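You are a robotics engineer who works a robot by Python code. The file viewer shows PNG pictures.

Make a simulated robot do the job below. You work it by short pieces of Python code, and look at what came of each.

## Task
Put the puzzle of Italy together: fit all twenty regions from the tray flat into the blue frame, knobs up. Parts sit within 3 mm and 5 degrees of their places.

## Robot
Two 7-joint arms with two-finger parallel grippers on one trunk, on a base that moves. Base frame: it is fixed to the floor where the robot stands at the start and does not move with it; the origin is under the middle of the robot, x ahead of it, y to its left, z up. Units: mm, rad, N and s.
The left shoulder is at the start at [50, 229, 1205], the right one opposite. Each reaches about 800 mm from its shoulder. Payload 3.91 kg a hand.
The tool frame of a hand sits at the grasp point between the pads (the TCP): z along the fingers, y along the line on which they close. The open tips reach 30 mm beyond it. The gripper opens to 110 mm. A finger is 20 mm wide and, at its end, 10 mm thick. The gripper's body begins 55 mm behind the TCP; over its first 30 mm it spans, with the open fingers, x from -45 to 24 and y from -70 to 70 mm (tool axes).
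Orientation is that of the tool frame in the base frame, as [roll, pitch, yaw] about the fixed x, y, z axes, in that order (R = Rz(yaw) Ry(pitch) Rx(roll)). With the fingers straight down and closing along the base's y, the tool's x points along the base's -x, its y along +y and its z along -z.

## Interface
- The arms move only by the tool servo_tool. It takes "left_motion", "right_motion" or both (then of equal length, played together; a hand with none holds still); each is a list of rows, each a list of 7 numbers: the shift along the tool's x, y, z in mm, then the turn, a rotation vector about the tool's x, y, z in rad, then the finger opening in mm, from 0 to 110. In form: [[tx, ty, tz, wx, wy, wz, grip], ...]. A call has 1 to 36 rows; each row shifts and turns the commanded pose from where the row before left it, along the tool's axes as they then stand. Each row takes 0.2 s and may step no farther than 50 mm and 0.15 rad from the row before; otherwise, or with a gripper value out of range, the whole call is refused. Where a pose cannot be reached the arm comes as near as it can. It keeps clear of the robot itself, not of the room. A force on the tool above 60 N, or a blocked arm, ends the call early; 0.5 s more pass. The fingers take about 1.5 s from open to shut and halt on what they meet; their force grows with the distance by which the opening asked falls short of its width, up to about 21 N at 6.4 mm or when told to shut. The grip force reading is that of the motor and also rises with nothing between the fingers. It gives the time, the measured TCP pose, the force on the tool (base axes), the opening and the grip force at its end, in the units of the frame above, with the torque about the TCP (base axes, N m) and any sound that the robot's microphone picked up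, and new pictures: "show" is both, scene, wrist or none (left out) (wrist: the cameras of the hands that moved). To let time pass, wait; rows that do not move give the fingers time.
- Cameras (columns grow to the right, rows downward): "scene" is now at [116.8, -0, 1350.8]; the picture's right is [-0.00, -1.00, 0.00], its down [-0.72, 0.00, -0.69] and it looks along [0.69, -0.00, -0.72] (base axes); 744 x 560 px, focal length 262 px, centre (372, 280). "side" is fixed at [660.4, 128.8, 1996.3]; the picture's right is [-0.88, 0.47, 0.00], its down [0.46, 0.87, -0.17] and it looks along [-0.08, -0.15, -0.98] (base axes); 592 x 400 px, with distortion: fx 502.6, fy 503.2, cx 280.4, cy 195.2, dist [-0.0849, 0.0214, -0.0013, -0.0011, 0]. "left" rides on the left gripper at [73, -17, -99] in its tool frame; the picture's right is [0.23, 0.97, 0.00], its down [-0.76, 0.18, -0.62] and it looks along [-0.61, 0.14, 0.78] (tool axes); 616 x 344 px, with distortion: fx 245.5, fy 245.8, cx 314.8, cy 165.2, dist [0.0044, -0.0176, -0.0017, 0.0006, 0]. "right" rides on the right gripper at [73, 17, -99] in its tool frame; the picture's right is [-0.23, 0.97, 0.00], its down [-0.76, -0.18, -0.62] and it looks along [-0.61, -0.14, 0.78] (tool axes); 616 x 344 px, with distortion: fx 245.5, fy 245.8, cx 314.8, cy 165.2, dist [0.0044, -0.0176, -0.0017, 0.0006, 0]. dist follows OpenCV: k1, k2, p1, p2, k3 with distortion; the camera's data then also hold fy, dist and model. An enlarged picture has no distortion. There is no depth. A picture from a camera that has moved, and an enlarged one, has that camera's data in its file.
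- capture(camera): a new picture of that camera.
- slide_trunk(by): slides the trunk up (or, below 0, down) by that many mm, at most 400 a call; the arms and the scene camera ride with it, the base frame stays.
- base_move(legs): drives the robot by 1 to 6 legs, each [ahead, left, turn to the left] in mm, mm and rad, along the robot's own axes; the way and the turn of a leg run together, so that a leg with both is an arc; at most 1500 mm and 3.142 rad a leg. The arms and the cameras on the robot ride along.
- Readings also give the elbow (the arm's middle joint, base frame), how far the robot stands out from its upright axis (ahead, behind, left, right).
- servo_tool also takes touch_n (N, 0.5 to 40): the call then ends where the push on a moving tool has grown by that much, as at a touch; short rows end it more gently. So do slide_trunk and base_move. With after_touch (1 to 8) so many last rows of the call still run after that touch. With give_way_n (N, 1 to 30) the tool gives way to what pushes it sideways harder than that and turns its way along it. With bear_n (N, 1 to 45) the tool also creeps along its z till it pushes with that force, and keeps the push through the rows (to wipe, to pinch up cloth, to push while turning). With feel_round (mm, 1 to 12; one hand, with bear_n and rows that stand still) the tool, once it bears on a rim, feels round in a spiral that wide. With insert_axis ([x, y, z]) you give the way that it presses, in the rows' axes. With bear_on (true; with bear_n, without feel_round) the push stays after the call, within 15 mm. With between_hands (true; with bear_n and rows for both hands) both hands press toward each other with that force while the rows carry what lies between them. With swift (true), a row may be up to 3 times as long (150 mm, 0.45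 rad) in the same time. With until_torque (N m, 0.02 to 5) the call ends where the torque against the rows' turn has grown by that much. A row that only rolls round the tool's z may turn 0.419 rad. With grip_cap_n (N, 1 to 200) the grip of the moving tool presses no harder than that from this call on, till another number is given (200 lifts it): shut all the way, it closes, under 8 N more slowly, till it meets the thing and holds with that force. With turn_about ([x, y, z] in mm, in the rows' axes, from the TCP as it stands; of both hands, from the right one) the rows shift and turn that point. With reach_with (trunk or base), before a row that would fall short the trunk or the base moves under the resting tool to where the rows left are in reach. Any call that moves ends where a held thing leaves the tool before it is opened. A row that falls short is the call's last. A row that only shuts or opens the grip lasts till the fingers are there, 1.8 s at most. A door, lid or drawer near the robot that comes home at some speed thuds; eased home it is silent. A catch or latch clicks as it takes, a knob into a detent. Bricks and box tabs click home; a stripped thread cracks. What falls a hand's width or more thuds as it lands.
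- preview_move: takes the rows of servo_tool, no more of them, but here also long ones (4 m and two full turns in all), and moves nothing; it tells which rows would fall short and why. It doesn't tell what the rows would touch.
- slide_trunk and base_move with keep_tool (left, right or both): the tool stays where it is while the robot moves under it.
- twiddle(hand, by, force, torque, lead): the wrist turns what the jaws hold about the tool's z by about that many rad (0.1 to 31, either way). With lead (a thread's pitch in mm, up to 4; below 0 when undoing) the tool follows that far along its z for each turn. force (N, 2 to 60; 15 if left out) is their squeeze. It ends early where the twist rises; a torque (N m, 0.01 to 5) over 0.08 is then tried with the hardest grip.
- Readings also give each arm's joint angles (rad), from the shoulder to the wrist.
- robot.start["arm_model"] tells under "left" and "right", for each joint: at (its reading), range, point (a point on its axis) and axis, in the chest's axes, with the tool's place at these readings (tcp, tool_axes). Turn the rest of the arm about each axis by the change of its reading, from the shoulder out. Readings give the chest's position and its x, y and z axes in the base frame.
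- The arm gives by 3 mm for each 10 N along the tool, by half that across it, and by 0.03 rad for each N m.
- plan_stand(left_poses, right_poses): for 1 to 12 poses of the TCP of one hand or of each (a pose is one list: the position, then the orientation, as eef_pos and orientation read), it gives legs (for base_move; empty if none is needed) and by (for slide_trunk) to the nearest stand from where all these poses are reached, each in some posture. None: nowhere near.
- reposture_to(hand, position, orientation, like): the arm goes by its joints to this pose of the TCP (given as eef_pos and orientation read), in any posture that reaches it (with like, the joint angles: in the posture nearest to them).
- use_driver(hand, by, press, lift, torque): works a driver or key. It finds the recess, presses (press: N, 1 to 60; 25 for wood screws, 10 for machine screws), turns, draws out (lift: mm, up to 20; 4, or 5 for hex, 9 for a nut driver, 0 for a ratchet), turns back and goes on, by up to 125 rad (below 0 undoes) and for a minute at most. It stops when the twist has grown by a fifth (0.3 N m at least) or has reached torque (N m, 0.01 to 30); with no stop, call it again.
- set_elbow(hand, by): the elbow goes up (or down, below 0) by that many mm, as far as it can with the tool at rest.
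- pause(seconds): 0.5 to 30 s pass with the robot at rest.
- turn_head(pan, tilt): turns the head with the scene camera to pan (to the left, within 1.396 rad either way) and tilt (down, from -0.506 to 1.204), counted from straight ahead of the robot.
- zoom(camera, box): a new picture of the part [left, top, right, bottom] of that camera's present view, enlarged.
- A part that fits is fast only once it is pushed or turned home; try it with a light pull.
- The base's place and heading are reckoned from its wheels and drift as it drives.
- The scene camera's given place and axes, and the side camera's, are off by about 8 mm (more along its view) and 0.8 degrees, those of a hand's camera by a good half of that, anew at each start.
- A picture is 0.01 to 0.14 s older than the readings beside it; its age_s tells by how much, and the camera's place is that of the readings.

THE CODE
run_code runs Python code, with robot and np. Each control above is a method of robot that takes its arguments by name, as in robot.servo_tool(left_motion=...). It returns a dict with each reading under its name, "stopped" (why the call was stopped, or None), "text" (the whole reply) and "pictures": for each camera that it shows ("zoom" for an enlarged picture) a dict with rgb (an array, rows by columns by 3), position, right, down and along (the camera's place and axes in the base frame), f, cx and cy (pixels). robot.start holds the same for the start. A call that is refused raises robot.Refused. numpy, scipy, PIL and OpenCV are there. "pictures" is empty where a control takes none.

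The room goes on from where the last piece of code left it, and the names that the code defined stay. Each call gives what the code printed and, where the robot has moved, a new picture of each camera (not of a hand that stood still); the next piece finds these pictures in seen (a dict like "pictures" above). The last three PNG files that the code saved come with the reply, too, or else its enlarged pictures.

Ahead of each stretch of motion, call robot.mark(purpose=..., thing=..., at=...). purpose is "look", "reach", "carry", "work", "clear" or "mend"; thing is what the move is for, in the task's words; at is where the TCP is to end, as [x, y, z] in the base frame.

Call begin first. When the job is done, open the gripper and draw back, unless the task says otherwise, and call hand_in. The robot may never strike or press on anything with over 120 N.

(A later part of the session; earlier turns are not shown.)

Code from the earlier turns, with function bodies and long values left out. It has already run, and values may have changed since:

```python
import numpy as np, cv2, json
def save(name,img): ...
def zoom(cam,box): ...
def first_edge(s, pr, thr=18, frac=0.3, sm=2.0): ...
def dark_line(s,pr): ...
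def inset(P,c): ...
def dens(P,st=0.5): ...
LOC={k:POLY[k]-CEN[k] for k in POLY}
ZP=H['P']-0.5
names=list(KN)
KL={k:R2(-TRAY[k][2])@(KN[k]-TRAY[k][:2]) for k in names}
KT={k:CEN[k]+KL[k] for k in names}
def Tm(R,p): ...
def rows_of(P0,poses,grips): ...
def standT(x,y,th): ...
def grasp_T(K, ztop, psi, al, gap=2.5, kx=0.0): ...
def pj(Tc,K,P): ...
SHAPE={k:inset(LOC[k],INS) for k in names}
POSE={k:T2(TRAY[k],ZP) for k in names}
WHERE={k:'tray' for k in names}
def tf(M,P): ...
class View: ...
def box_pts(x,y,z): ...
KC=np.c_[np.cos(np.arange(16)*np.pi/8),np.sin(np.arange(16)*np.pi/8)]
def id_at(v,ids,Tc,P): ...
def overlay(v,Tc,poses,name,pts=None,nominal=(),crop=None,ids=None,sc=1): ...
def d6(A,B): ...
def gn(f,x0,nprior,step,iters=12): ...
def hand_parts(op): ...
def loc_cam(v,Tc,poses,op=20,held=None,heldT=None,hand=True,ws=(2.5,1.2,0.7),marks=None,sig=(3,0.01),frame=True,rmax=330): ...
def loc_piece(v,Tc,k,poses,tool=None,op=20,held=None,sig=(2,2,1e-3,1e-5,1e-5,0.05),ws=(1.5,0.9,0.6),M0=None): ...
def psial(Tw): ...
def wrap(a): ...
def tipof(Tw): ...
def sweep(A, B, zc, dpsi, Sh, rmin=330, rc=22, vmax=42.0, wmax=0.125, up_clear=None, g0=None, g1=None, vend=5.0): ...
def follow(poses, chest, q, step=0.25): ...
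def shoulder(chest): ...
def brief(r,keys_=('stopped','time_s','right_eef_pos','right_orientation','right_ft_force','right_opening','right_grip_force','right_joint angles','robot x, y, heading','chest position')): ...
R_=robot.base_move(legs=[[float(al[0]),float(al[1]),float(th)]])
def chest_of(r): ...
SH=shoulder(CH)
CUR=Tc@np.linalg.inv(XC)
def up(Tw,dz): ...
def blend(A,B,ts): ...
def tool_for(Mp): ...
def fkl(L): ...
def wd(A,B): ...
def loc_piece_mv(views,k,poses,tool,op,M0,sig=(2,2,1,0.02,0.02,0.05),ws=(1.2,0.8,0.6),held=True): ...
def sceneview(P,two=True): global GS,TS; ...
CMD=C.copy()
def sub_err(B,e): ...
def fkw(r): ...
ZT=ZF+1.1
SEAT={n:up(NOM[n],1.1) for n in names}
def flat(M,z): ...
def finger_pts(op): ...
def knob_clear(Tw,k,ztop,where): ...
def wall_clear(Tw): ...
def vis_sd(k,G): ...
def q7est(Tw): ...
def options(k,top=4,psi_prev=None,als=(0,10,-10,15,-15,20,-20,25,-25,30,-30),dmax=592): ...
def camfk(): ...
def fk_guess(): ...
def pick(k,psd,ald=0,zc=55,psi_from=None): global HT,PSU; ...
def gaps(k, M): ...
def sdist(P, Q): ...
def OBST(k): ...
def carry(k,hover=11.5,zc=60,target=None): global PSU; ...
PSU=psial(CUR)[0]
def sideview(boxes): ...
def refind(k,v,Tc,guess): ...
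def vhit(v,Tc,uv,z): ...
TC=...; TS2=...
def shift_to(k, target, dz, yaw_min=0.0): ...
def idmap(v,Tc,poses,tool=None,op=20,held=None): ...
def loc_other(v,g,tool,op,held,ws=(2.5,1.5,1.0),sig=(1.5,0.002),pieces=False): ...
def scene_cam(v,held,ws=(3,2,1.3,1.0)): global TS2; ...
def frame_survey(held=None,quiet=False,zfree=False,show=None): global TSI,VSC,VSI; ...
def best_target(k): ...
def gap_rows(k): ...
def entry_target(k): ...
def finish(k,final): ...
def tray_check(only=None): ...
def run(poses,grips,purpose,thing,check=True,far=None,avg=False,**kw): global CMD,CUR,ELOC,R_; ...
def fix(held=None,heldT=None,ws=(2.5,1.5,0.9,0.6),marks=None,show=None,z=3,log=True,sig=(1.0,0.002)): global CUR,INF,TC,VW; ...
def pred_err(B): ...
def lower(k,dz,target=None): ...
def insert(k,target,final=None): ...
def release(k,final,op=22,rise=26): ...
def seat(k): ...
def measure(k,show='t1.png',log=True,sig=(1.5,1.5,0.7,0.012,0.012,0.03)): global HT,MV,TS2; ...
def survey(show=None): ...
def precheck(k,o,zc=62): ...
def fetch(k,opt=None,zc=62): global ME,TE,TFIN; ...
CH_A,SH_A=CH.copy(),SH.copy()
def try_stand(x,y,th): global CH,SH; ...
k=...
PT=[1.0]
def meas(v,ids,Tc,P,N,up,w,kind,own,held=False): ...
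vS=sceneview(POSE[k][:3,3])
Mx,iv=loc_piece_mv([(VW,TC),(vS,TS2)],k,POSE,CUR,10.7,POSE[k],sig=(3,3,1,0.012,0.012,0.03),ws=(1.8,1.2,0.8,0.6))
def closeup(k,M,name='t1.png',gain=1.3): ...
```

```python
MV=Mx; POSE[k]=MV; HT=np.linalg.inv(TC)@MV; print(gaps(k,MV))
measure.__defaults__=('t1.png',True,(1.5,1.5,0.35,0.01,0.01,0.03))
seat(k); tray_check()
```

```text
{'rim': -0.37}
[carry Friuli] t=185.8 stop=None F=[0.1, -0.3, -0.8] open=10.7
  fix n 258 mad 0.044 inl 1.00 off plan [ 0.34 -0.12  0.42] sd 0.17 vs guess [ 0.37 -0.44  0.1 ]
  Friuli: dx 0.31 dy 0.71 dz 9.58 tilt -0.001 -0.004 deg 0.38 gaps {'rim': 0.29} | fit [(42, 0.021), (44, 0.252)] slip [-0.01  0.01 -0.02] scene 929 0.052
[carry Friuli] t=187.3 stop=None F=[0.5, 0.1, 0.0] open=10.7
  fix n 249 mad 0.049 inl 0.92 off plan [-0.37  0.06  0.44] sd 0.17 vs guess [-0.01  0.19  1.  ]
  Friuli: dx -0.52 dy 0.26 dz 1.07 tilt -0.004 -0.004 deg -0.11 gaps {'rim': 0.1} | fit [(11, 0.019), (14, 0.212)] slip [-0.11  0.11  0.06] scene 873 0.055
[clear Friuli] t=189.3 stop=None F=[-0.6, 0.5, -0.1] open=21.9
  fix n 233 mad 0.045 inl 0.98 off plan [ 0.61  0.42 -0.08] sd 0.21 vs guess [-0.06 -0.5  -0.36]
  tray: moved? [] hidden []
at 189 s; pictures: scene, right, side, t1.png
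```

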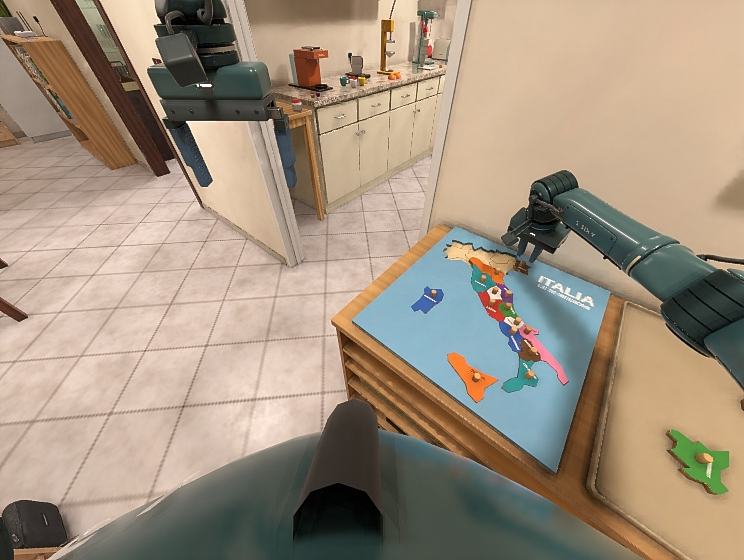

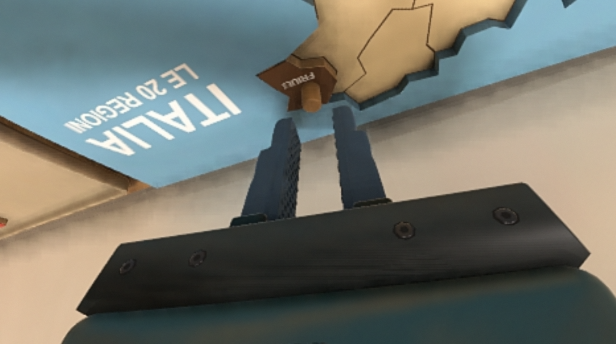

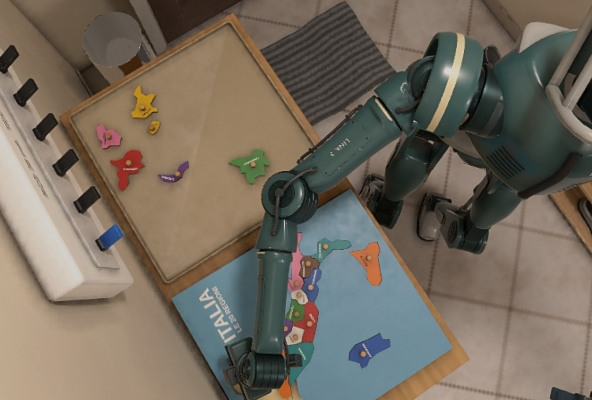

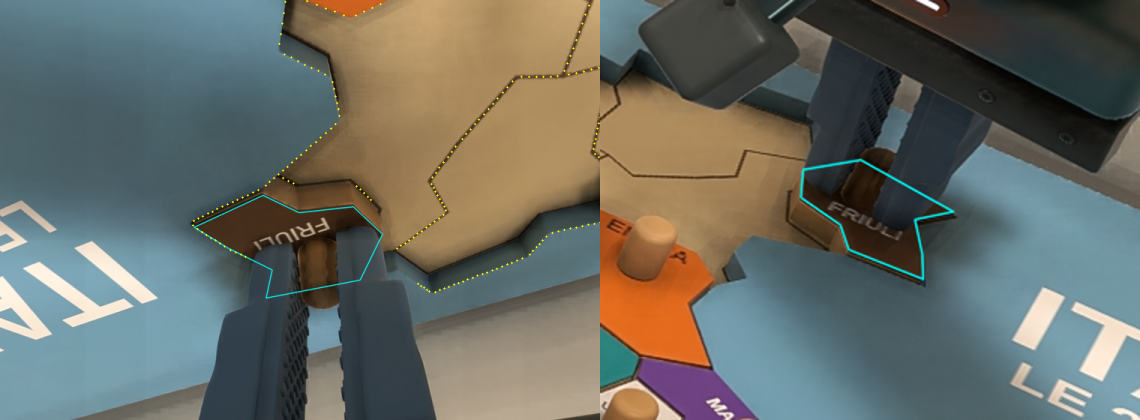

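```python
k='Trentino'; oo=options(k,8,psi_prev=PSU,als=(20,25,30,35,-25,-30,-35)); print(*oo,sep='\n')
for o in oo[:3]: print(precheck(k,o,55))
```

```text
(np.float64(4.66), -40, 35, {'d': [556.0, 585.0], 'az': [-71.0, -3.0], 'q7': [-2.4, -1.8], 'wall': 35, 'knob': np.float64(24.6), 'vis': np.float64(0.15)})
(np.float64(4.72), -200, -35, {'d': [554.0, 555.0], 'az': [-75.0, -6.0], 'q7': [0.3, 1.1], 'wall': 22, 'knob': np.float64(26.1), 'vis': np.float64(0.16)})
(np.float64(4.78), -190, -35, {'d': [560.0, 545.0], 'az': [-77.0, -8.0], 'q7': [0.1, 0.9], 'wall': 15, 'knob': np.float64(24.5), 'vis': np.float64(0.14)})
(np.float64(4.87), -210, -35, {'d': [553.0, 569.0], 'az': [-73.0, -5.0], 'q7': [0.5, 1.3], 'wall': 20, 'knob': np.float64(26.1), 'vis': np.float64(0.16)})
(np.float64(4.9), -40, 30, {'d': [568.0, 591.0], 'az': [-71.0, -5.0], 'q7': [-2.5, -1.8], 'wall': 28, 'knob': np.float64(24.6), 'vis': np.float64(0.16)})
(np.float64(5.97), -220, -35, {'d': [556.0, 585.0], 'az': [-71.0, -3.0], 'q7': [0.7, 1.4], 'wall': 19, 'knob': np.float64(24.6), 'vis': np.float64(0.18)})
(np.float64(6.18), -40, 25, {'d': [582.0, 599.0], 'az': [-71.0, -6.0], 'q7': [-2.5, -1.9], 'wall': 20, 'knob': np.float64(24.5), 'vis': np.float64(0.16)})
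(np.True_, ('every row is in reach', 22, 24, 26))
(False, ('every row is in reach', 36, 24, -33))
(np.False_, ('every row is in reach', 34, 24, -33))
at 189 s; pictures: scene, side
```

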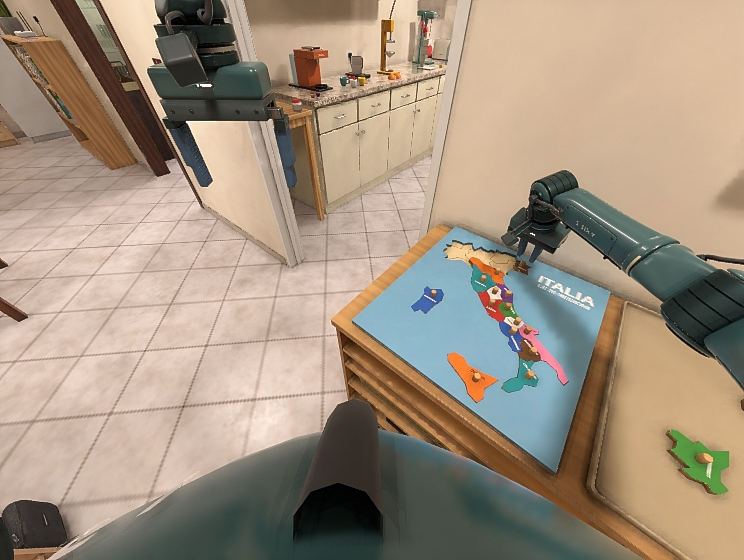

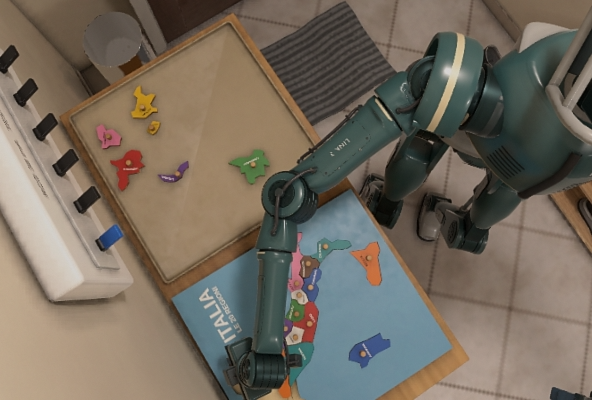

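```python
fetch(k,opt=[o for o in oo if o[2]==30][0],zc=55)
```

```text
(np.float64(4.9), -40, 30, {'d': [568.0, 591.0], 'az': [-71.0, -5.0], 'q7': [-2.5, -1.8], 'wall': 28, 'knob': np.float64(24.6), 'vis': np.float64(0.16)}) ('every row is in reach', 22, 24, 26)
[reach Trentino] t=194.5 stop=None F=[0.0, -0.6, 0.1] open=10.4 q=[ 0.57  1.59 -1.26  0.88 -1.57  0.7  -2.18] elbow z=1200.0
  fix n 206 mad 0.082 inl 0.77 off plan [-0.22  0.33  0.41] sd 0.14 vs guess [-0.32 -0.79  0.01]
  in hand n 65 mad 0.088 moved [-0.035  0.104 -0.002] knob in tool [ 5.45 -0.01 35.42]
  seated: Marche(0.10,0.12,0.19°) Emilia(0.24,0.52,-0.36°) Puglia(0.44,0.61,-0.01°) Sardegna(-0.12,0.48,-0.11°) Friuli(-0.20,-0.13,-0.16°) Abruzzo(0.22,0.32,0.30°) Calabria(0.04,-0.40,-0.17°) Campania(-0.24,-0.03,0.05°) Sicilia(0.48,-0.14,-0.17°) Molise(0.25,-0.13,0.46°) Basilicata(0.02,-0.56,-0.00°) Toscana(0.02,-0.03,0.05°) Umbria(-0.29,-0.47,-0.05°) Lazio(0.09,-0.62,0.15°) | cams 1069 0.053 1006 0.092
  entry [-1.292 -0.3   -0.003] margin 0.89 final [-0.152 -0.026 -0.001] {'rim': 0.64}
[carry Trentino] t=199.6 stop=None F=[-0.4, 0.0, -1.2] open=10.5 q=[ 1.22  0.39 -1.15  0.7  -2.52  1.38 -1.74] elbow z=1109.2
  fix n 301 mad 0.049 inl 0.97 off plan [0.01 0.44 0.02] sd 0.15 vs guess [-0.13  0.23 -1.03]
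  Trentino: dx -1.42 dy 0.24 dz 13.87 tilt 0.004 -0.017 deg -0.15 gaps {'rim': 0.33} | fit [(65, 0.058), (70, 0.193)] slip [-0.23  0.12 -0.22] scene 832 0.06
at 200 s; pictures: scene, right, side, t1.png
```

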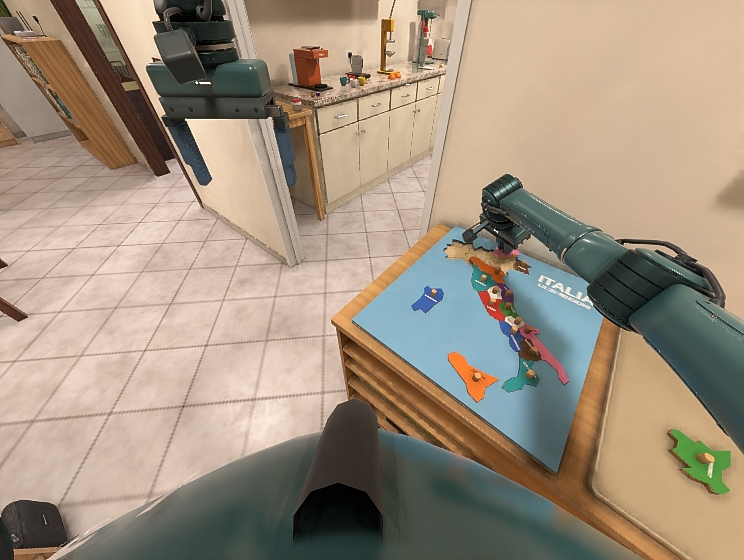

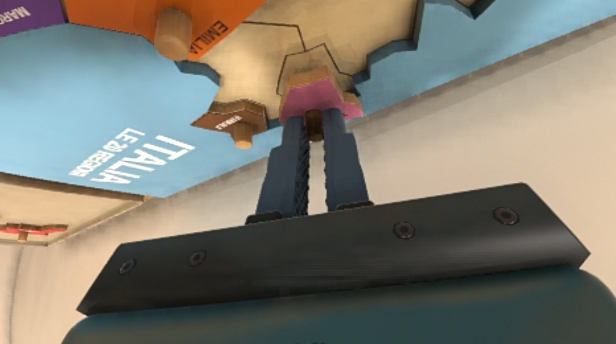

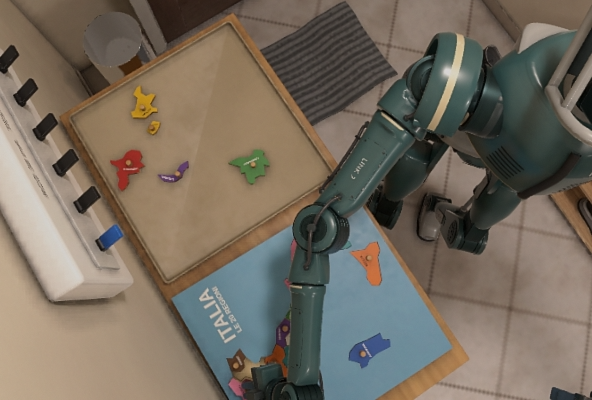

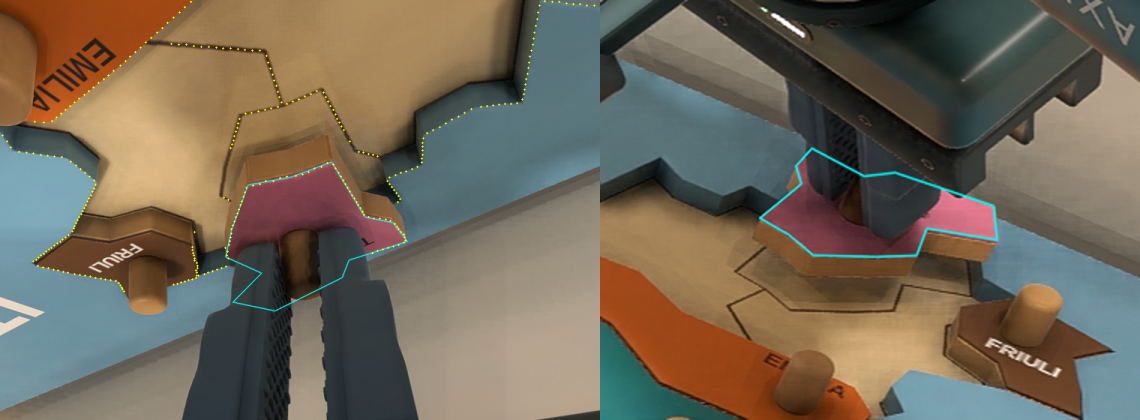

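```python
if seat(k) and not tray_check():
    k='Veneto'; print(*options(k,5,psi_prev=PSU),sep='\n'); fetch(k,zc=58)
```

```text
[carry Trentino] t=201.9 stop=None F=[0.1, 0.0, -0.5] open=10.3
  fix n 295 mad 0.052 inl 0.95 off plan [ 0.11  0.24 -0.24] sd 0.13 vs guess [ 0.27  0.75 -0.32]
  Trentino: dx 0.22 dy 0.06 dz 0.23 tilt 0.001 -0.015 deg -0.54 gaps {'rim': 0.14} | fit [(30, 0.067), (25, 0.118)] slip [ 0.29 -0.12 -0.07] scene 788 0.062
[clear Trentino] t=203.8 stop=None F=[0.3, 0.0, -0.1] open=21.5
  fix n 236 mad 0.064 inl 0.94 off plan [ 0.21 -0.59 -0.28] sd 0.19 vs guess [ 0.07 -0.08 -1.11]
  tray: moved? [] hidden []
(np.float64(2.27), -80, 15, {'d': [559.0, 566.0], 'az': [-76.0, -9.0], 'q7': [-1.8, -2.1], 'wall': 52, 'knob': np.float64(20.6), 'vis': np.float64(0.11)})
(np.float64(2.34), -70, 15, {'d': [553.0, 561.0], 'az': [-77.0, -10.0], 'q7': [-2.0, -2.2], 'wall': 53, 'knob': np.float64(20.5), 'vis': np.float64(0.11)})
(np.float64(2.5), -80, 20, {'d': [549.0, 553.0], 'az': [-75.0, -8.0], 'q7': [-1.7, -2.0], 'wall': 61, 'knob': np.float64(20.0), 'vis': np.float64(0.1)})
(np.float64(2.54), -70, 10, {'d': [566.0, 577.0], 'az': [-78.0, -11.0], 'q7': [-2.0, -2.3], 'wall': 45, 'knob': np.float64(21.7), 'vis': np.float64(0.1)})
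(np.float64(2.59), -70, 20, {'d': [540.0, 546.0], 'az': [-76.0, -9.0], 'q7': [-1.9, -2.2], 'wall': 62, 'knob': np.float64(19.9), 'vis': np.float64(0.11)})
(np.float64(2.27), -80, 15, {'d': [559.0, 566.0], 'az': [-76.0, -9.0], 'q7': [-1.8, -2.1], 'wall': 52, 'knob': np.float64(20.6), 'vis': np.float64(0.11)}) ('every row is in reach', 24, 24, 29)
[reach Veneto] t=209.4 stop=None F=[0.1, -0.1, -0.2] open=10.7 q=[ 0.64  1.72 -1.44  0.96 -1.24  0.96 -1.73] elbow z=1224.3
  fix n 38 mad 0.051 inl 0.97 off plan [-0.3  -0.2   0.11] sd 0.35 vs guess [-0.22 -0.37 -1.71]
  in hand n 98 mad 0.128 moved [-0.251 -0.129 -0.009] knob in tool [ 2.97  0.21 34.32]
  seated: Marche(0.10,0.13,0.21°) Emilia(0.23,0.52,-0.36°) Trentino(0.23,-0.49,0.27°) Puglia(0.44,0.61,-0.01°) Sardegna(-0.14,0.47,-0.13°) Friuli(-0.26,-0.24,0.08°) Abruzzo(0.22,0.33,0.30°) Calabria(0.08,-0.42,-0.17°) Campania(-0.25,-0.02,0.05°) Sicilia(0.48,-0.14,-0.18°) Molise(0.25,-0.13,0.42°) Basilicata(0.02,-0.53,0.08°) Toscana(0.03,-0.03,0.03°) Umbria(-0.29,-0.47,-0.08°) Lazio(0.09,-0.61,0.15°) | cams 948 0.061 931 0.107
  entry [ 0.057  0.121 -0.003] margin 0.6 final [ 0.025  0.064 -0.001] {'rim': 0.61, 'Emilia': 1.09, 'Trentino': 0.61, 'Friuli': 1.03}
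[carry Veneto] t=214.7 stop=None F=[-0.7, -0.1, -0.6] open=10.8 q=[ 1.18  0.58 -1.11  0.93 -2.2   1.43 -2.06] elbow z=1109.8
  fix n 511 mad 0.077 inl 0.93 off plan [-0.19 -0.4   0.01] sd 0.12 vs guess [-0.   -0.19  0.23]
  Veneto: dx -0.35 dy -0.16 dz 13.84 tilt -0.001 -0.002 deg 0.20 gaps {'rim': 0.23, 'Emilia': 0.62, 'Trentino': 0.64, 'Friuli': 1.25} | fit [(98, 0.092), (83, 0.199)] slip [-0.3   0.05 -0.19] scene 798 0.058
at 215 s; pictures: scene, right, side, t1.png
```

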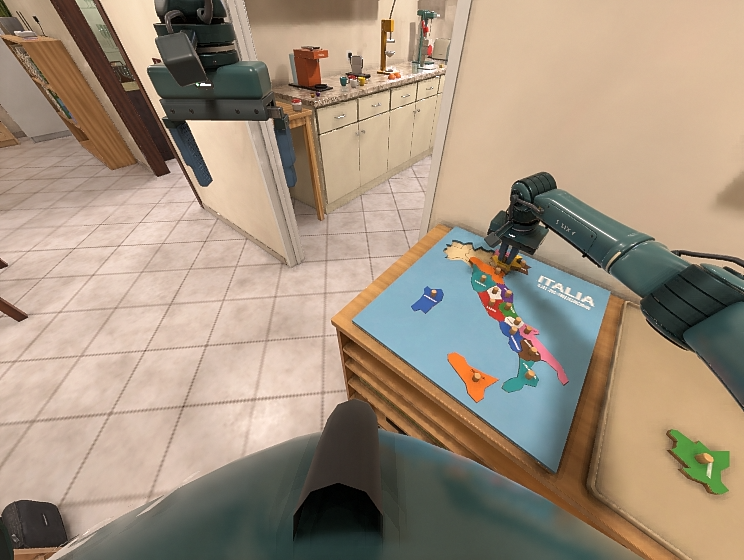

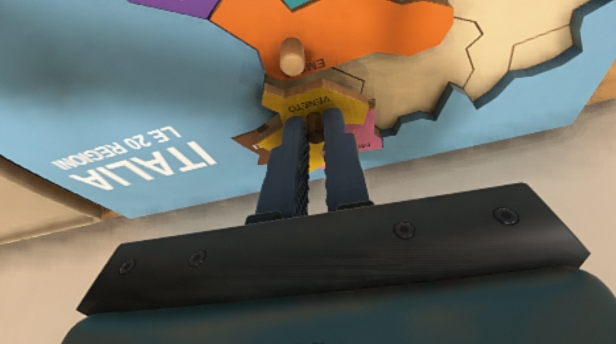

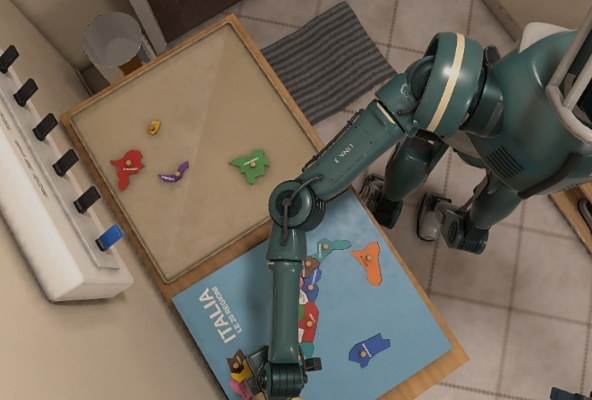

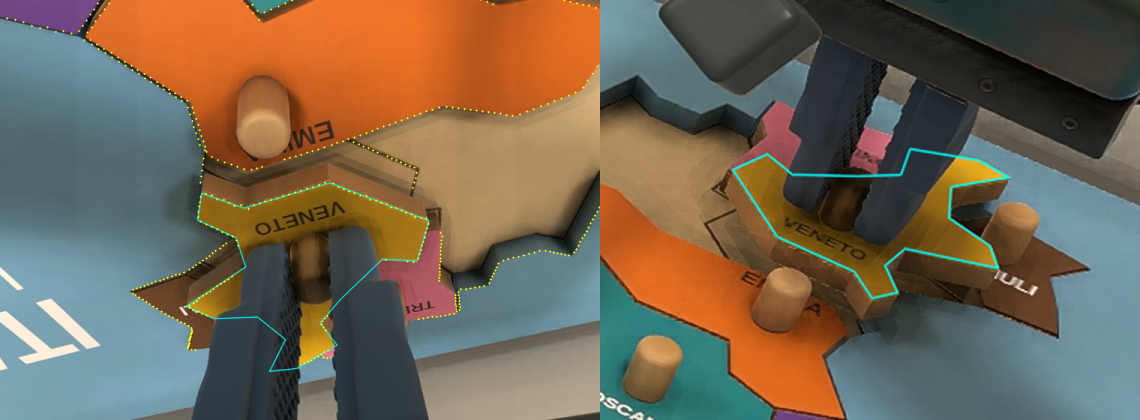

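```python
def closeup(k,M,name='t1.png',gain=1.4,half=75):
    c=pj(TC,(245.5,314.8,165.2),M[:3,3]); v=View([zoom('right',[c[0]-half+dx,c[1]-50+dy,c[0]-half+103+dx,c[1]+7.5+dy]) for dx in (0,2*half-103) for dy in (0,45)])
    sc=1.6; im=cv2.resize(np.clip(v.im*gain,0,255).astype(np.uint8),None,fx=sc,fy=sc,interpolation=cv2.INTER_CUBIC); Q=dens(inset(LOC[k],0.62),2)
    for dz,col in ((0,(0,255,255)),(-8.8,(255,0,255))):
        for u,w in (v.uv(TC,tf(M,np.c_[Q,np.full(len(Q),dz)]))+0.5)*sc-0.5: cv2.circle(im,(int(round(u)),int(round(w))),2,col,-1)
    save(name,im); return v
vz=closeup(k,MV)
Mx,iv=loc_piece_mv([(vz,TC)],k,POSE,CUR,10.7,POSE[k],sig=(3,3,1,0.012,0.012,0.03),ws=(1.2,0.8,0.6)); print(iv['fit'],d6(SEAT[k],Mx).round(3),iv['sd'].round(3),gaps(k,Mx))
```

```text
[(96, 0.041)] [ 0.016 -0.176 13.778  0.003  0.001  0.003] [0.267 0.054 0.277 0.003 0.002 0.002] {'rim': 0.39, 'Emilia': 1.01, 'Trentino': 0.76, 'Friuli': 0.91}
at 215 s; pictures: t1.png
```

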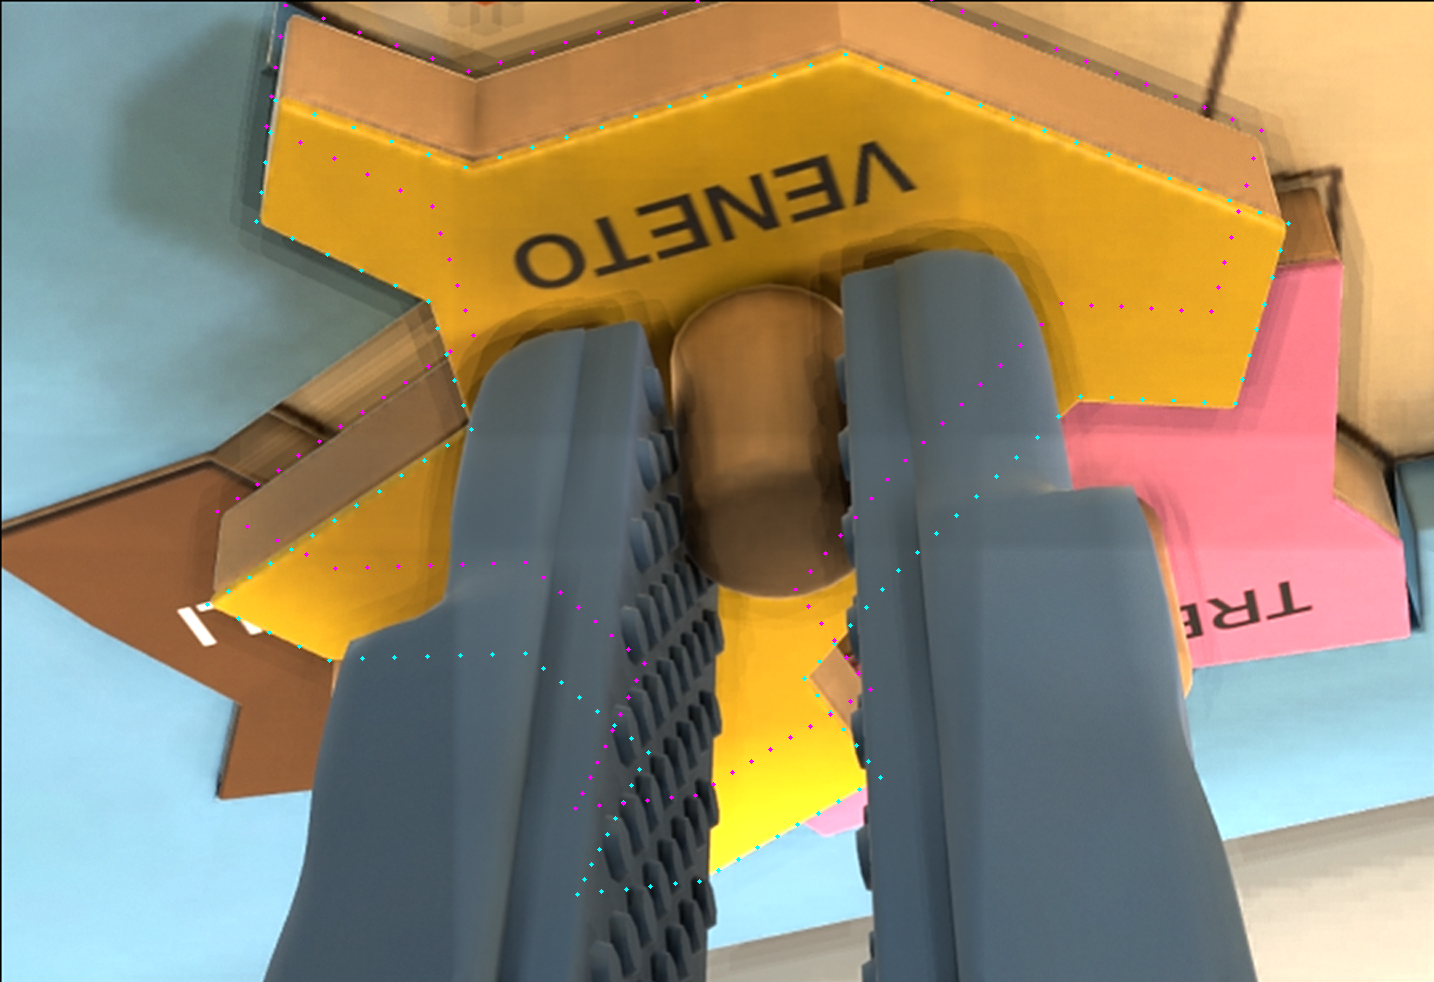

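```python
MV=Mx; POSE[k]=MV; HT=np.linalg.inv(TC)@MV
def measure(k,show='t1.png',log=True,sig=(1.5,1.5,0.4,0.01,0.01,0.03)):
    global HT,TS2,MV
    fix(held=k,heldT=HT,marks=[n for n in names if WHERE[n]=='frame'],log=log); POSE[k]=TC@HT; op=R_['right_opening']
    uv=pj(TC,(245.5,314.8,165.2),tf(POSE[k],SHAPE[k])); lo=np.maximum(uv.min(0)-[6,14],0); hi=np.minimum(uv.max(0)+6,[616,200]); nx=int(np.ceil((hi[0]-lo[0])/110)); ny=int(np.ceil((hi[1]-lo[1])/60))
    vz=View([zoom('right',[x,y,x+123,y+69]) for x in np.linspace(lo[0],max(lo[0],hi[0]-123),nx) for y in np.linspace(lo[1],max(lo[1],hi[1]-69),ny)])
    vS=sceneview(POSE[k][:3,3]); iS=scene_cam(vS,k)
    Mh,ih=loc_piece_mv([(vz,TC)],k,POSE,CUR,op,POSE[k],sig=sig)
    Mb,iv=loc_piece_mv([(vz,TC),(vS,TS2)],k,POSE,CUR,op,POSE[k],sig=sig)
    MV=Mb if iv['fit'][1][1]<0.14 else Mh
    POSE[k]=MV; HT=np.linalg.inv(TC)@MV; d=d6(SEAT[k],MV)
    print('  %s: dx %.2f dy %.2f dz %.2f tilt %.3f %.3f deg %.2f'%(k,*d[:5],np.degrees(d[5])),'gaps',gaps(k,MV),'| fit',iv['fit'],'hand only',ih['fit'],d6(SEAT[k],Mh)[:3].round(2),'both',d6(SEAT[k],Mb)[:3].round(2),'slip',ih['d'][:3].round(2),'scene',iS['n'],round(iS['mad'],3))
    if show:
        a=overlay(vz,TC,{k:MV},None,ih['uv'][0]); a=cv2.resize(a,None,fx=450/a.shape[0],fy=450/a.shape[0],interpolation=cv2.INTER_AREA)
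        c=vS.uv(TS2,MV[:3,3]).astype(int); b=overlay(vS,TS2,{k:MV},None,None,crop=(c[0]-140,c[1]-112,c[0]+140,c[1]+113),sc=2)
        b=cv2.copyMakeBorder(b,0,max(0,a.shape[0]-b.shape[0]),0,0,cv2.BORDER_CONSTANT)[:a.shape[0]]; save(show,np.hstack([a,b])[:,:1900])
    return d
seat(k); tray_check()
def options2(k,chP,chQ,top=3,psi_prev=0,als=(0,10,-10,15,-15,20,-20,25,-25,30,-30),dmax=592):
    out=[]; turn=-np.arctan2(POSE[k][1,0],POSE[k][0,0]); K=tf(POSE[k],KL[k])[:2]
    for al in als:
        for psd in range(-300,70,10):
            psi=np.radians(psd); G=grasp_T(K,ZP,psi,np.radians(al)); Pl=grasp_T(KT[k],ZT,psi+turn,np.radians(al)); c=abs(al)*0.06; ok=True; q7=[];dd=[];azs=[]
            for Tw,ps_,ch in ((G,psi,chP),(Pl,psi+turn,chQ)):
                W=Tw[:3,3]-190*Tw[:3,2]-shoulder(ch); th=np.arctan2(ch[1,0],ch[0,0]); d=np.linalg.norm(W); d2=np.linalg.norm(W+[0,0,50]); az=np.degrees(np.arctan2(W[1],W[0])-th)
                ok&=(d<dmax+8)&(d2>250)&(az>-122)&(az<30); c+=max(0,d-570)*0.06+max(0,290-d2)*0.03+max(0,-az-100)*0.04
                q=np.arctan2(W[1],W[0])+np.arccos(min(d/611,1))*0.95-ps_-np.pi*0.97; q7.append(q); dd.append(d); azs.append(az); ok&=abs(q)<2.55
            if not ok: continue
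            wc=min(wall_clear(G),wall_clear(up(G,50)),wall_clear(Pl)); kc=min(knob_clear(Pl,k,ZT,'frame'),knob_clear(G,k,ZP,'tray'))
            if wc<16 or kc<2.5: continue
            vs_=vis_sd(k,G); c+=max(0,30-wc)*0.05+max(0,7-kc)*0.3+vs_*6+abs(psi-psi_prev)*0.2+sum(max(0,abs(q)-2) for q in q7)
            out.append((round(float(c),2),psd,al,dict(d=np.round(dd).tolist(),az=np.round(azs).tolist(),q7=np.round(q7,1).tolist(),wall=round(wc),knob=round(float(kc),1),vis=round(float(vs_),2))))
    out.sort(key=lambda o:o[0]); return out[:top]
def chest_at(x,y,th): return standT(x,y,np.radians(th))@Tm(np.eye(3),[0,0,1205])
for st in ((88,86,70),(84,130,65),(80,170,62),(76,210,55)):
    ch=chest_at(*st); print(st,shoulder(ch).round())
    for n in ('Aosta','Piemonte','Liguria','Lombardia'): print('   ',n,'A->B',options2(n,CH_A,ch,1,PSU),'B->B',options2(n,ch,ch,1,PSU))
```

```text
[carry Veneto] t=216.5 stop=None F=[-0.3, 0.5, -0.1] open=10.7
  fix n 531 mad 0.070 inl 0.90 off plan [-0.02 -0.25 -0.02] sd 0.1 vs guess [ 0.37 -0.4   0.52]
  Veneto: dx -0.05 dy -0.28 dz 0.57 tilt 0.002 -0.001 deg -0.09 gaps {'rim': 0.35, 'Emilia': 1.0, 'Trentino': 0.95, 'Friuli': 1.03} | fit [(43, 0.03), (41, 0.127)] hand only [(43, 0.017)] [-0.09 -0.28  0.58] both [-0.05 -0.28  0.57] slip [-0.08 -0.08  0.04] scene 800 0.055
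[clear Veneto] t=218.3 stop=None F=[-0.3, 0.4, 0.0] open=21.7
  fix n 461 mad 0.067 inl 0.97 off plan [-0.29  0.16  0.02] sd 0.14 vs guess [ 0.34 -1.1  -0.44]
  tray: moved? [] hidden []
(88, 86, 70) [ 320.   55. 1205.]
    Aosta A->B [(6.75, -110, -20, {'d': [587.0, 592.0], 'az': [-83.0, -25.0], 'q7': [-1.5, 1.8], 'wall': 16, 'knob': 50.0, 'vis': 0.35})] B->B []
    Piemonte A->B [(2.94, -160, -25, {'d': [558.0, 566.0], 'az': [-74.0, -22.0], 'q7': [-0.4, 2.0], 'wall': 26, 'knob': 50.0, 'vis': 0.11})] B->B [(3.6, -160, -30, {'d': [571.0, 568.0], 'az': [-111.0, -20.0], 'q7': [-0.6, 2.1], 'wall': 38, 'knob': 50.0, 'vis': 0.11})]
    Liguria A->B [(1.29, -20, 0, {'d': [509.0, 538.0], 'az': [-63.0, -32.0], 'q7': [-2.5, -0.3], 'wall': 58, 'knob': 50.0, 'vis': 0.13})] B->B [(1.45, -130, 0, {'d': [510.0, 538.0], 'az': [-101.0, -32.0], 'q7': [-0.8, 1.7], 'wall': 29, 'knob': 50.0, 'vis': 0.16})]
    Lombardia A->B [(2.42, -150, -10, {'d': [320.0, 561.0], 'az': [-67.0, -35.0], 'q7': [0.1, 2.0], 'wall': 17, 'knob': 35.1, 'vis': 0.1})] B->B [(2.9, -150, -10, {'d': [335.0, 561.0], 'az': [-112.0, -35.0], 'q7': [-0.2, 2.0], 'wall': 17, 'knob': 35.1, 'vis': 0.1})]
(84, 130, 65) [ 313.   79. 1205.]
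    Aosta A->B [(6.11, -110, -20, {'d': [587.0, 582.0], 'az': [-83.0, -23.0], 'q7': [-1.5, 1.8], 'wall': 16, 'knob': 50.0, 'vis': 0.35})] B->B []
    Piemonte A->B [(2.79, -170, -25, {'d': [548.0, 570.0], 'az': [-72.0, -19.0], 'q7': [-0.1, 2.2], 'wall': 34, 'knob': 50.0, 'vis': 0.09})] B->B [(3.92, -170, -25, {'d': [585.0, 570.0], 'az': [-105.0, -19.0], 'q7': [-0.5, 2.2], 'wall': 34, 'knob': 50.0, 'vis': 0.09})]
    Liguria A->B [(1.29, -20, 0, {'d': [509.0, 530.0], 'az': [-63.0, -30.0], 'q7': [-2.5, -0.3], 'wall': 58, 'knob': 50.0, 'vis': 0.13})] B->B [(1.43, -130, 0, {'d': [529.0, 530.0], 'az': [-97.0, -30.0], 'q7': [-0.8, 1.6], 'wall': 29, 'knob': 50.0, 'vis': 0.16})]
    Lombardia A->B [(2.4, -150, -10, {'d': [320.0, 554.0], 'az': [-67.0, -32.0], 'q7': [0.1, 2.0], 'wall': 17, 'knob': 35.1, 'vis': 0.1})] B->B [(2.77, -150, -10, {'d': [355.0, 554.0], 'az': [-109.0, -32.0], 'q7': [-0.3, 2.0], 'wall': 17, 'knob': 35.1, 'vis': 0.1})]
(80, 170, 62) [ 306.  107. 1205.]
    Aosta A->B [(5.41, -110, -20, {'d': [587.0, 569.0], 'az': [-83.0, -22.0], 'q7': [-1.5, 1.9], 'wall': 16, 'knob': 50.0, 'vis': 0.35})] B->B []
    Piemonte A->B [(2.8, -170, -25, {'d': [548.0, 555.0], 'az': [-72.0, -19.0], 'q7': [-0.1, 2.2], 'wall': 34, 'knob': 50.0, 'vis': 0.09})] B->B [(4.74, -180, -25, {'d': [597.0, 571.0], 'az': [-103.0, -19.0], 'q7': [-0.4, 2.3], 'wall': 37, 'knob': 50.0, 'vis': 0.09})]
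    Liguria A->B [(1.29, -20, 0, {'d': [509.0, 520.0], 'az': [-63.0, -30.0], 'q7': [-2.5, -0.3], 'wall': 58, 'knob': 50.0, 'vis': 0.13})] B->B [(1.43, -130, 0, {'d': [549.0, 520.0], 'az': [-97.0, -30.0], 'q7': [-1.0, 1.6], 'wall': 29, 'knob': 50.0, 'vis': 0.16})]
    Lombardia A->B [(2.38, -150, -10, {'d': [320.0, 546.0], 'az': [-67.0, -32.0], 'q7': [0.1, 2.0], 'wall': 17, 'knob': 35.1, 'vis': 0.1})] B->B [(2.73, -150, -10, {'d': [379.0, 546.0], 'az': [-109.0, -32.0], 'q7': [-0.4, 2.0], 'wall': 17, 'knob': 35.1, 'vis': 0.1})]
(76, 210, 55) [ 292.  120. 1205.]
    Aosta A->B [(5.48, -110, -20, {'d': [587.0, 571.0], 'az': [-83.0, -17.0], 'q7': [-1.5, 1.8], 'wall': 16, 'knob': 50.0, 'vis': 0.35})] B->B []
    Piemonte A->B [(2.76, -170, -25, {'d': [548.0, 557.0], 'az': [-72.0, -14.0], 'q7': [-0.1, 2.1], 'wall': 34, 'knob': 50.0, 'vis': 0.09})] B->B [(6.27, -190, -30, {'d': [594.0, 595.0], 'az': [-95.0, -13.0], 'q7': [-0.2, 2.3], 'wall': 48, 'knob': 50.0, 'vis': 0.09})]
    Liguria A->B [(1.29, -20, 0, {'d': [509.0, 524.0], 'az': [-63.0, -25.0], 'q7': [-2.5, -0.3], 'wall': 58, 'knob': 50.0, 'vis': 0.13})] B->B [(1.43, -130, 0, {'d': [567.0, 524.0], 'az': [-90.0, -25.0], 'q7': [-1.0, 1.6], 'wall': 29, 'knob': 50.0, 'vis': 0.16})]
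    Lombardia A->B [(2.38, -150, -10, {'d': [320.0, 551.0], 'az': [-67.0, -27.0], 'q7': [0.1, 1.9], 'wall': 17, 'knob': 35.1, 'vis': 0.1})] B->B [(2.44, -150, -10, {'d': [397.0, 551.0], 'az': [-101.0, -27.0], 'q7': [-0.4, 1.9], 'wall': 17, 'knob': 35.1, 'vis': 0.1})]
at 218 s; pictures: scene, right, side, t1.png
```

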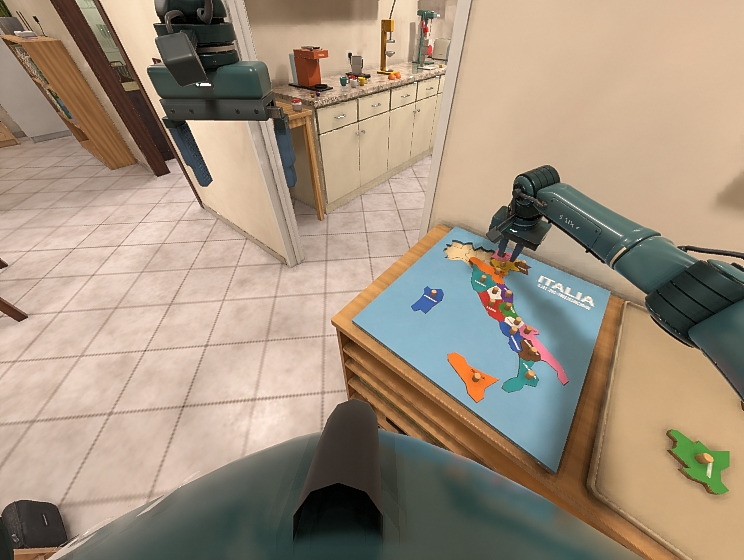

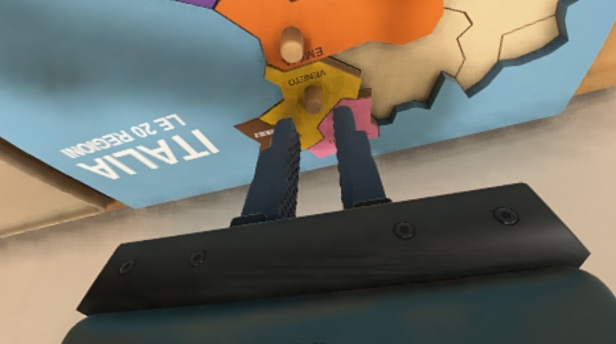

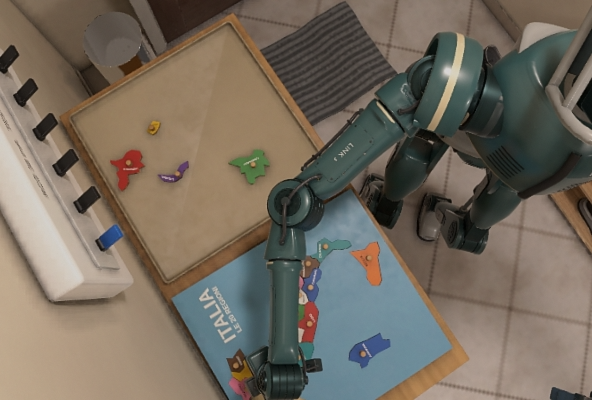

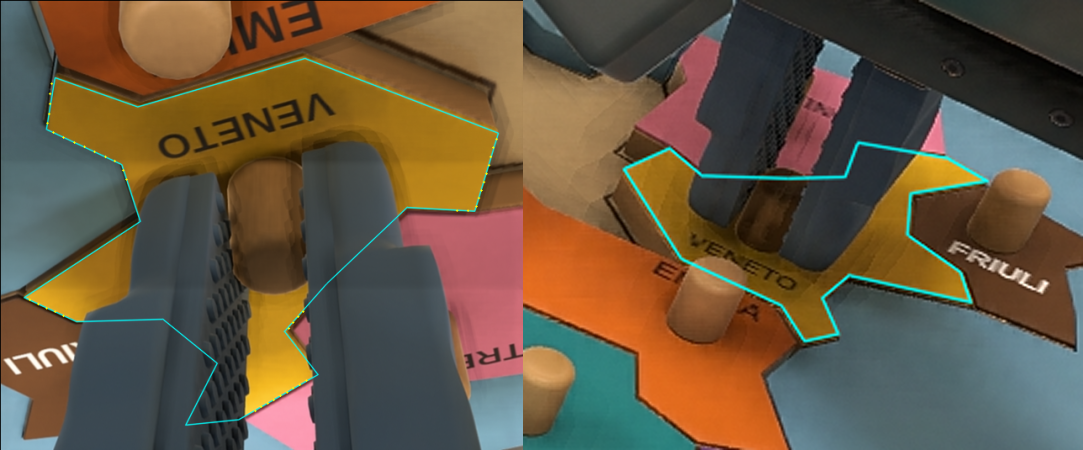

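```python
HANDPTS=np.vstack([box_pts((-30,26),(-55,55),(-55,-110)),box_pts((-50,-25),(-30,30),(-58,-125)),np.array([[x,y,z] for x,z in ((55,-110),(90,-84),(114,-114),(80,-145)) for y in (-8,48)],float)]+[np.c_[r_*KC,np.full(16,z)] for z,r_ in ((-120,55),(-190,68),(-240,60))])
STB=(86,115,66); CH_B=chest_at(*STB); k='Aosta'
oo=options2(k,CH_A,CH_B,6,PSU); print(*oo,sep='\n')
def plan_aosta(o):
    psi=np.radians(o[1]); al=np.radians(o[2]); turn=-np.arctan2(POSE[k][1,0],POSE[k][0,0])
    G=grasp_T(tf(POSE[k],KL[k])[:2],ZP,psi,al); Pl=grasp_T(KT[k],ZT,psi+turn,al); Mb=CH_B@np.linalg.inv(CH_A)
    Wn=up(Pl,55); Wn[:2,3]+=[-60,-25]; W=np.linalg.inv(Mb)@Wn
    p0=psial(CUR)[0]; p0+=2*np.pi*np.round((PSU-p0)/(2*np.pi))
    p1,_=sweep(CUR,G,ZP+58,psi-p0,SH,rc=20); p2,_=sweep(G,W,ZP+62,wrap(psial(W)[0]-psi),SH); p3,_=sweep(Wn,up(Pl,12),ZP+62,0,shoulder(CH_B))
    sel=p1[1:-1:2]+[p1[-1]]+p2[1:-1:2]+[p2[-1]]+[np.linalg.inv(Mb)@B for B in (p3[len(p3)//2],Pl)]; e=wd(CMD,CUR)
    arc=[standT(82+4*t,86+29*t,np.radians(44.6+21.4*t))@np.linalg.inv(standT(82,86,np.radians(44.6)))@W for t in np.linspace(0,1,8)]
    print(o[1:3],robot.preview_move(right_motion=rows_of(CMD,[sub_err(B,e) for B in sel],[26]*len(sel)))['text'],len(p1),len(p2),len(p3),[round(min(wall_clear(B) for B in p)) for p in (p1,p2,arc,p3)])
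for o in oo[:3]: plan_aosta(o)
```

```text
(5.74, -110, -15, {'d': [581.0, 588.0], 'az': [-81.0, -25.0], 'q7': [-1.5, 1.8], 'wall': 18, 'knob': 50.0, 'vis': 0.35})
(5.79, -100, -20, {'d': [599.0, 575.0], 'az': [-82.0, -23.0], 'q7': [-1.8, 1.7], 'wall': 22, 'knob': 50.0, 'vis': 0.31})
(5.83, -110, -20, {'d': [587.0, 587.0], 'az': [-83.0, -23.0], 'q7': [-1.5, 1.8], 'wall': 28, 'knob': 50.0, 'vis': 0.35})
(6.45, -110, -25, {'d': [594.0, 587.0], 'az': [-84.0, -21.0], 'q7': [-1.6, 1.9], 'wall': 38, 'knob': 50.0, 'vis': 0.35})
(6.62, -120, -10, {'d': [569.0, 596.0], 'az': [-79.0, -26.0], 'q7': [-1.2, 1.9], 'wall': 20, 'knob': 50.0, 'vis': 0.58})
(6.77, -120, -15, {'d': [572.0, 597.0], 'az': [-81.0, -24.0], 'q7': [-1.2, 1.9], 'wall': 26, 'knob': 50.0, 'vis': 0.59})
(-110, -15) every row is in reach 24 26 8 [31, 62, 60, 18]
(-100, -20) every row is in reach 23 26 7 [24, 70, 67, 22]
(-110, -20) every row is in reach 24 26 7 [25, 65, 63, 28]
at 218 s; pictures: scene, side
```

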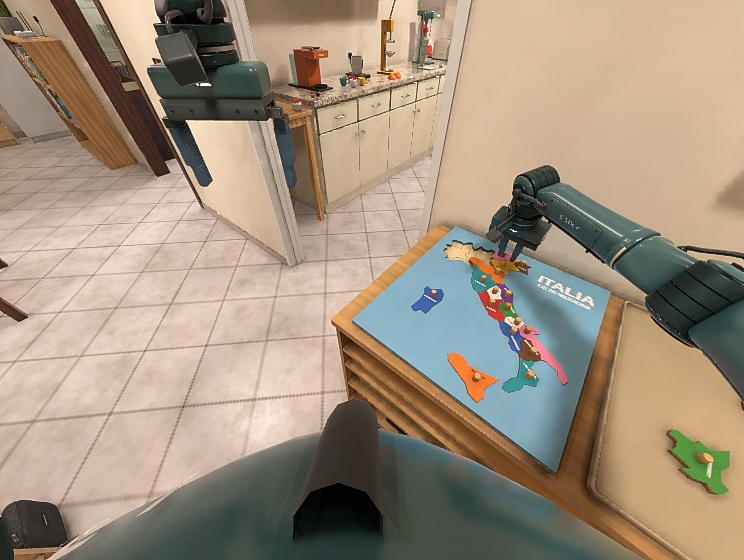

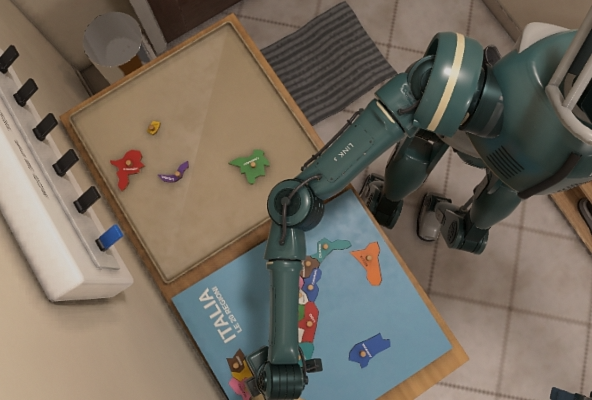

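```python
pick(k,-110,-20,zc=58); frame_survey(k)
vz=closeup(k,POSE[k],half=52)
TE,ME=entry_target(k); TFIN=best_target(k); print(d6(SEAT[k],TE)[[0,1,5]].round(3),ME)
```

```text
[reach Aosta] t=224.2 stop=None F=[0.0, 0.1, 0.3] open=11.0 q=[ 0.58  1.65 -1.61  0.68 -0.24  1.13 -1.86] elbow z=1206.8
  fix n 41 mad 0.038 inl 0.88 off plan [0.1  0.07 0.58] sd 0.32 vs guess [-0.1   0.14 -0.04]
  in hand n 15 mad 0.047 moved [-0.329 -0.1    0.008] knob in tool [-3.94  0.27 35.12]
  seated: Marche(0.12,0.16,0.18°) Emilia(0.24,0.52,-0.37°) Trentino(0.27,-0.45,0.27°) Puglia(0.45,0.60,-0.00°) Sardegna(-0.14,0.49,-0.11°) Veneto(0.37,-0.22,0.08°) Friuli(-0.09,-0.17,-0.16°) Abruzzo(0.22,0.32,0.33°) Calabria(0.05,-0.40,-0.16°) Campania(-0.23,-0.03,0.04°) Sicilia(0.48,-0.14,-0.18°) Molise(0.26,-0.13,0.47°) Basilicata(0.04,-0.57,0.05°) Toscana(0.04,-0.01,0.04°) Umbria(-0.28,-0.46,-0.06°) Lazio(0.09,-0.60,0.15°) | cams 927 0.055 888 0.113
[-0.719 -1.27  -0.011] 1.21
at 224 s; pictures: scene, right, side, t1.png
```

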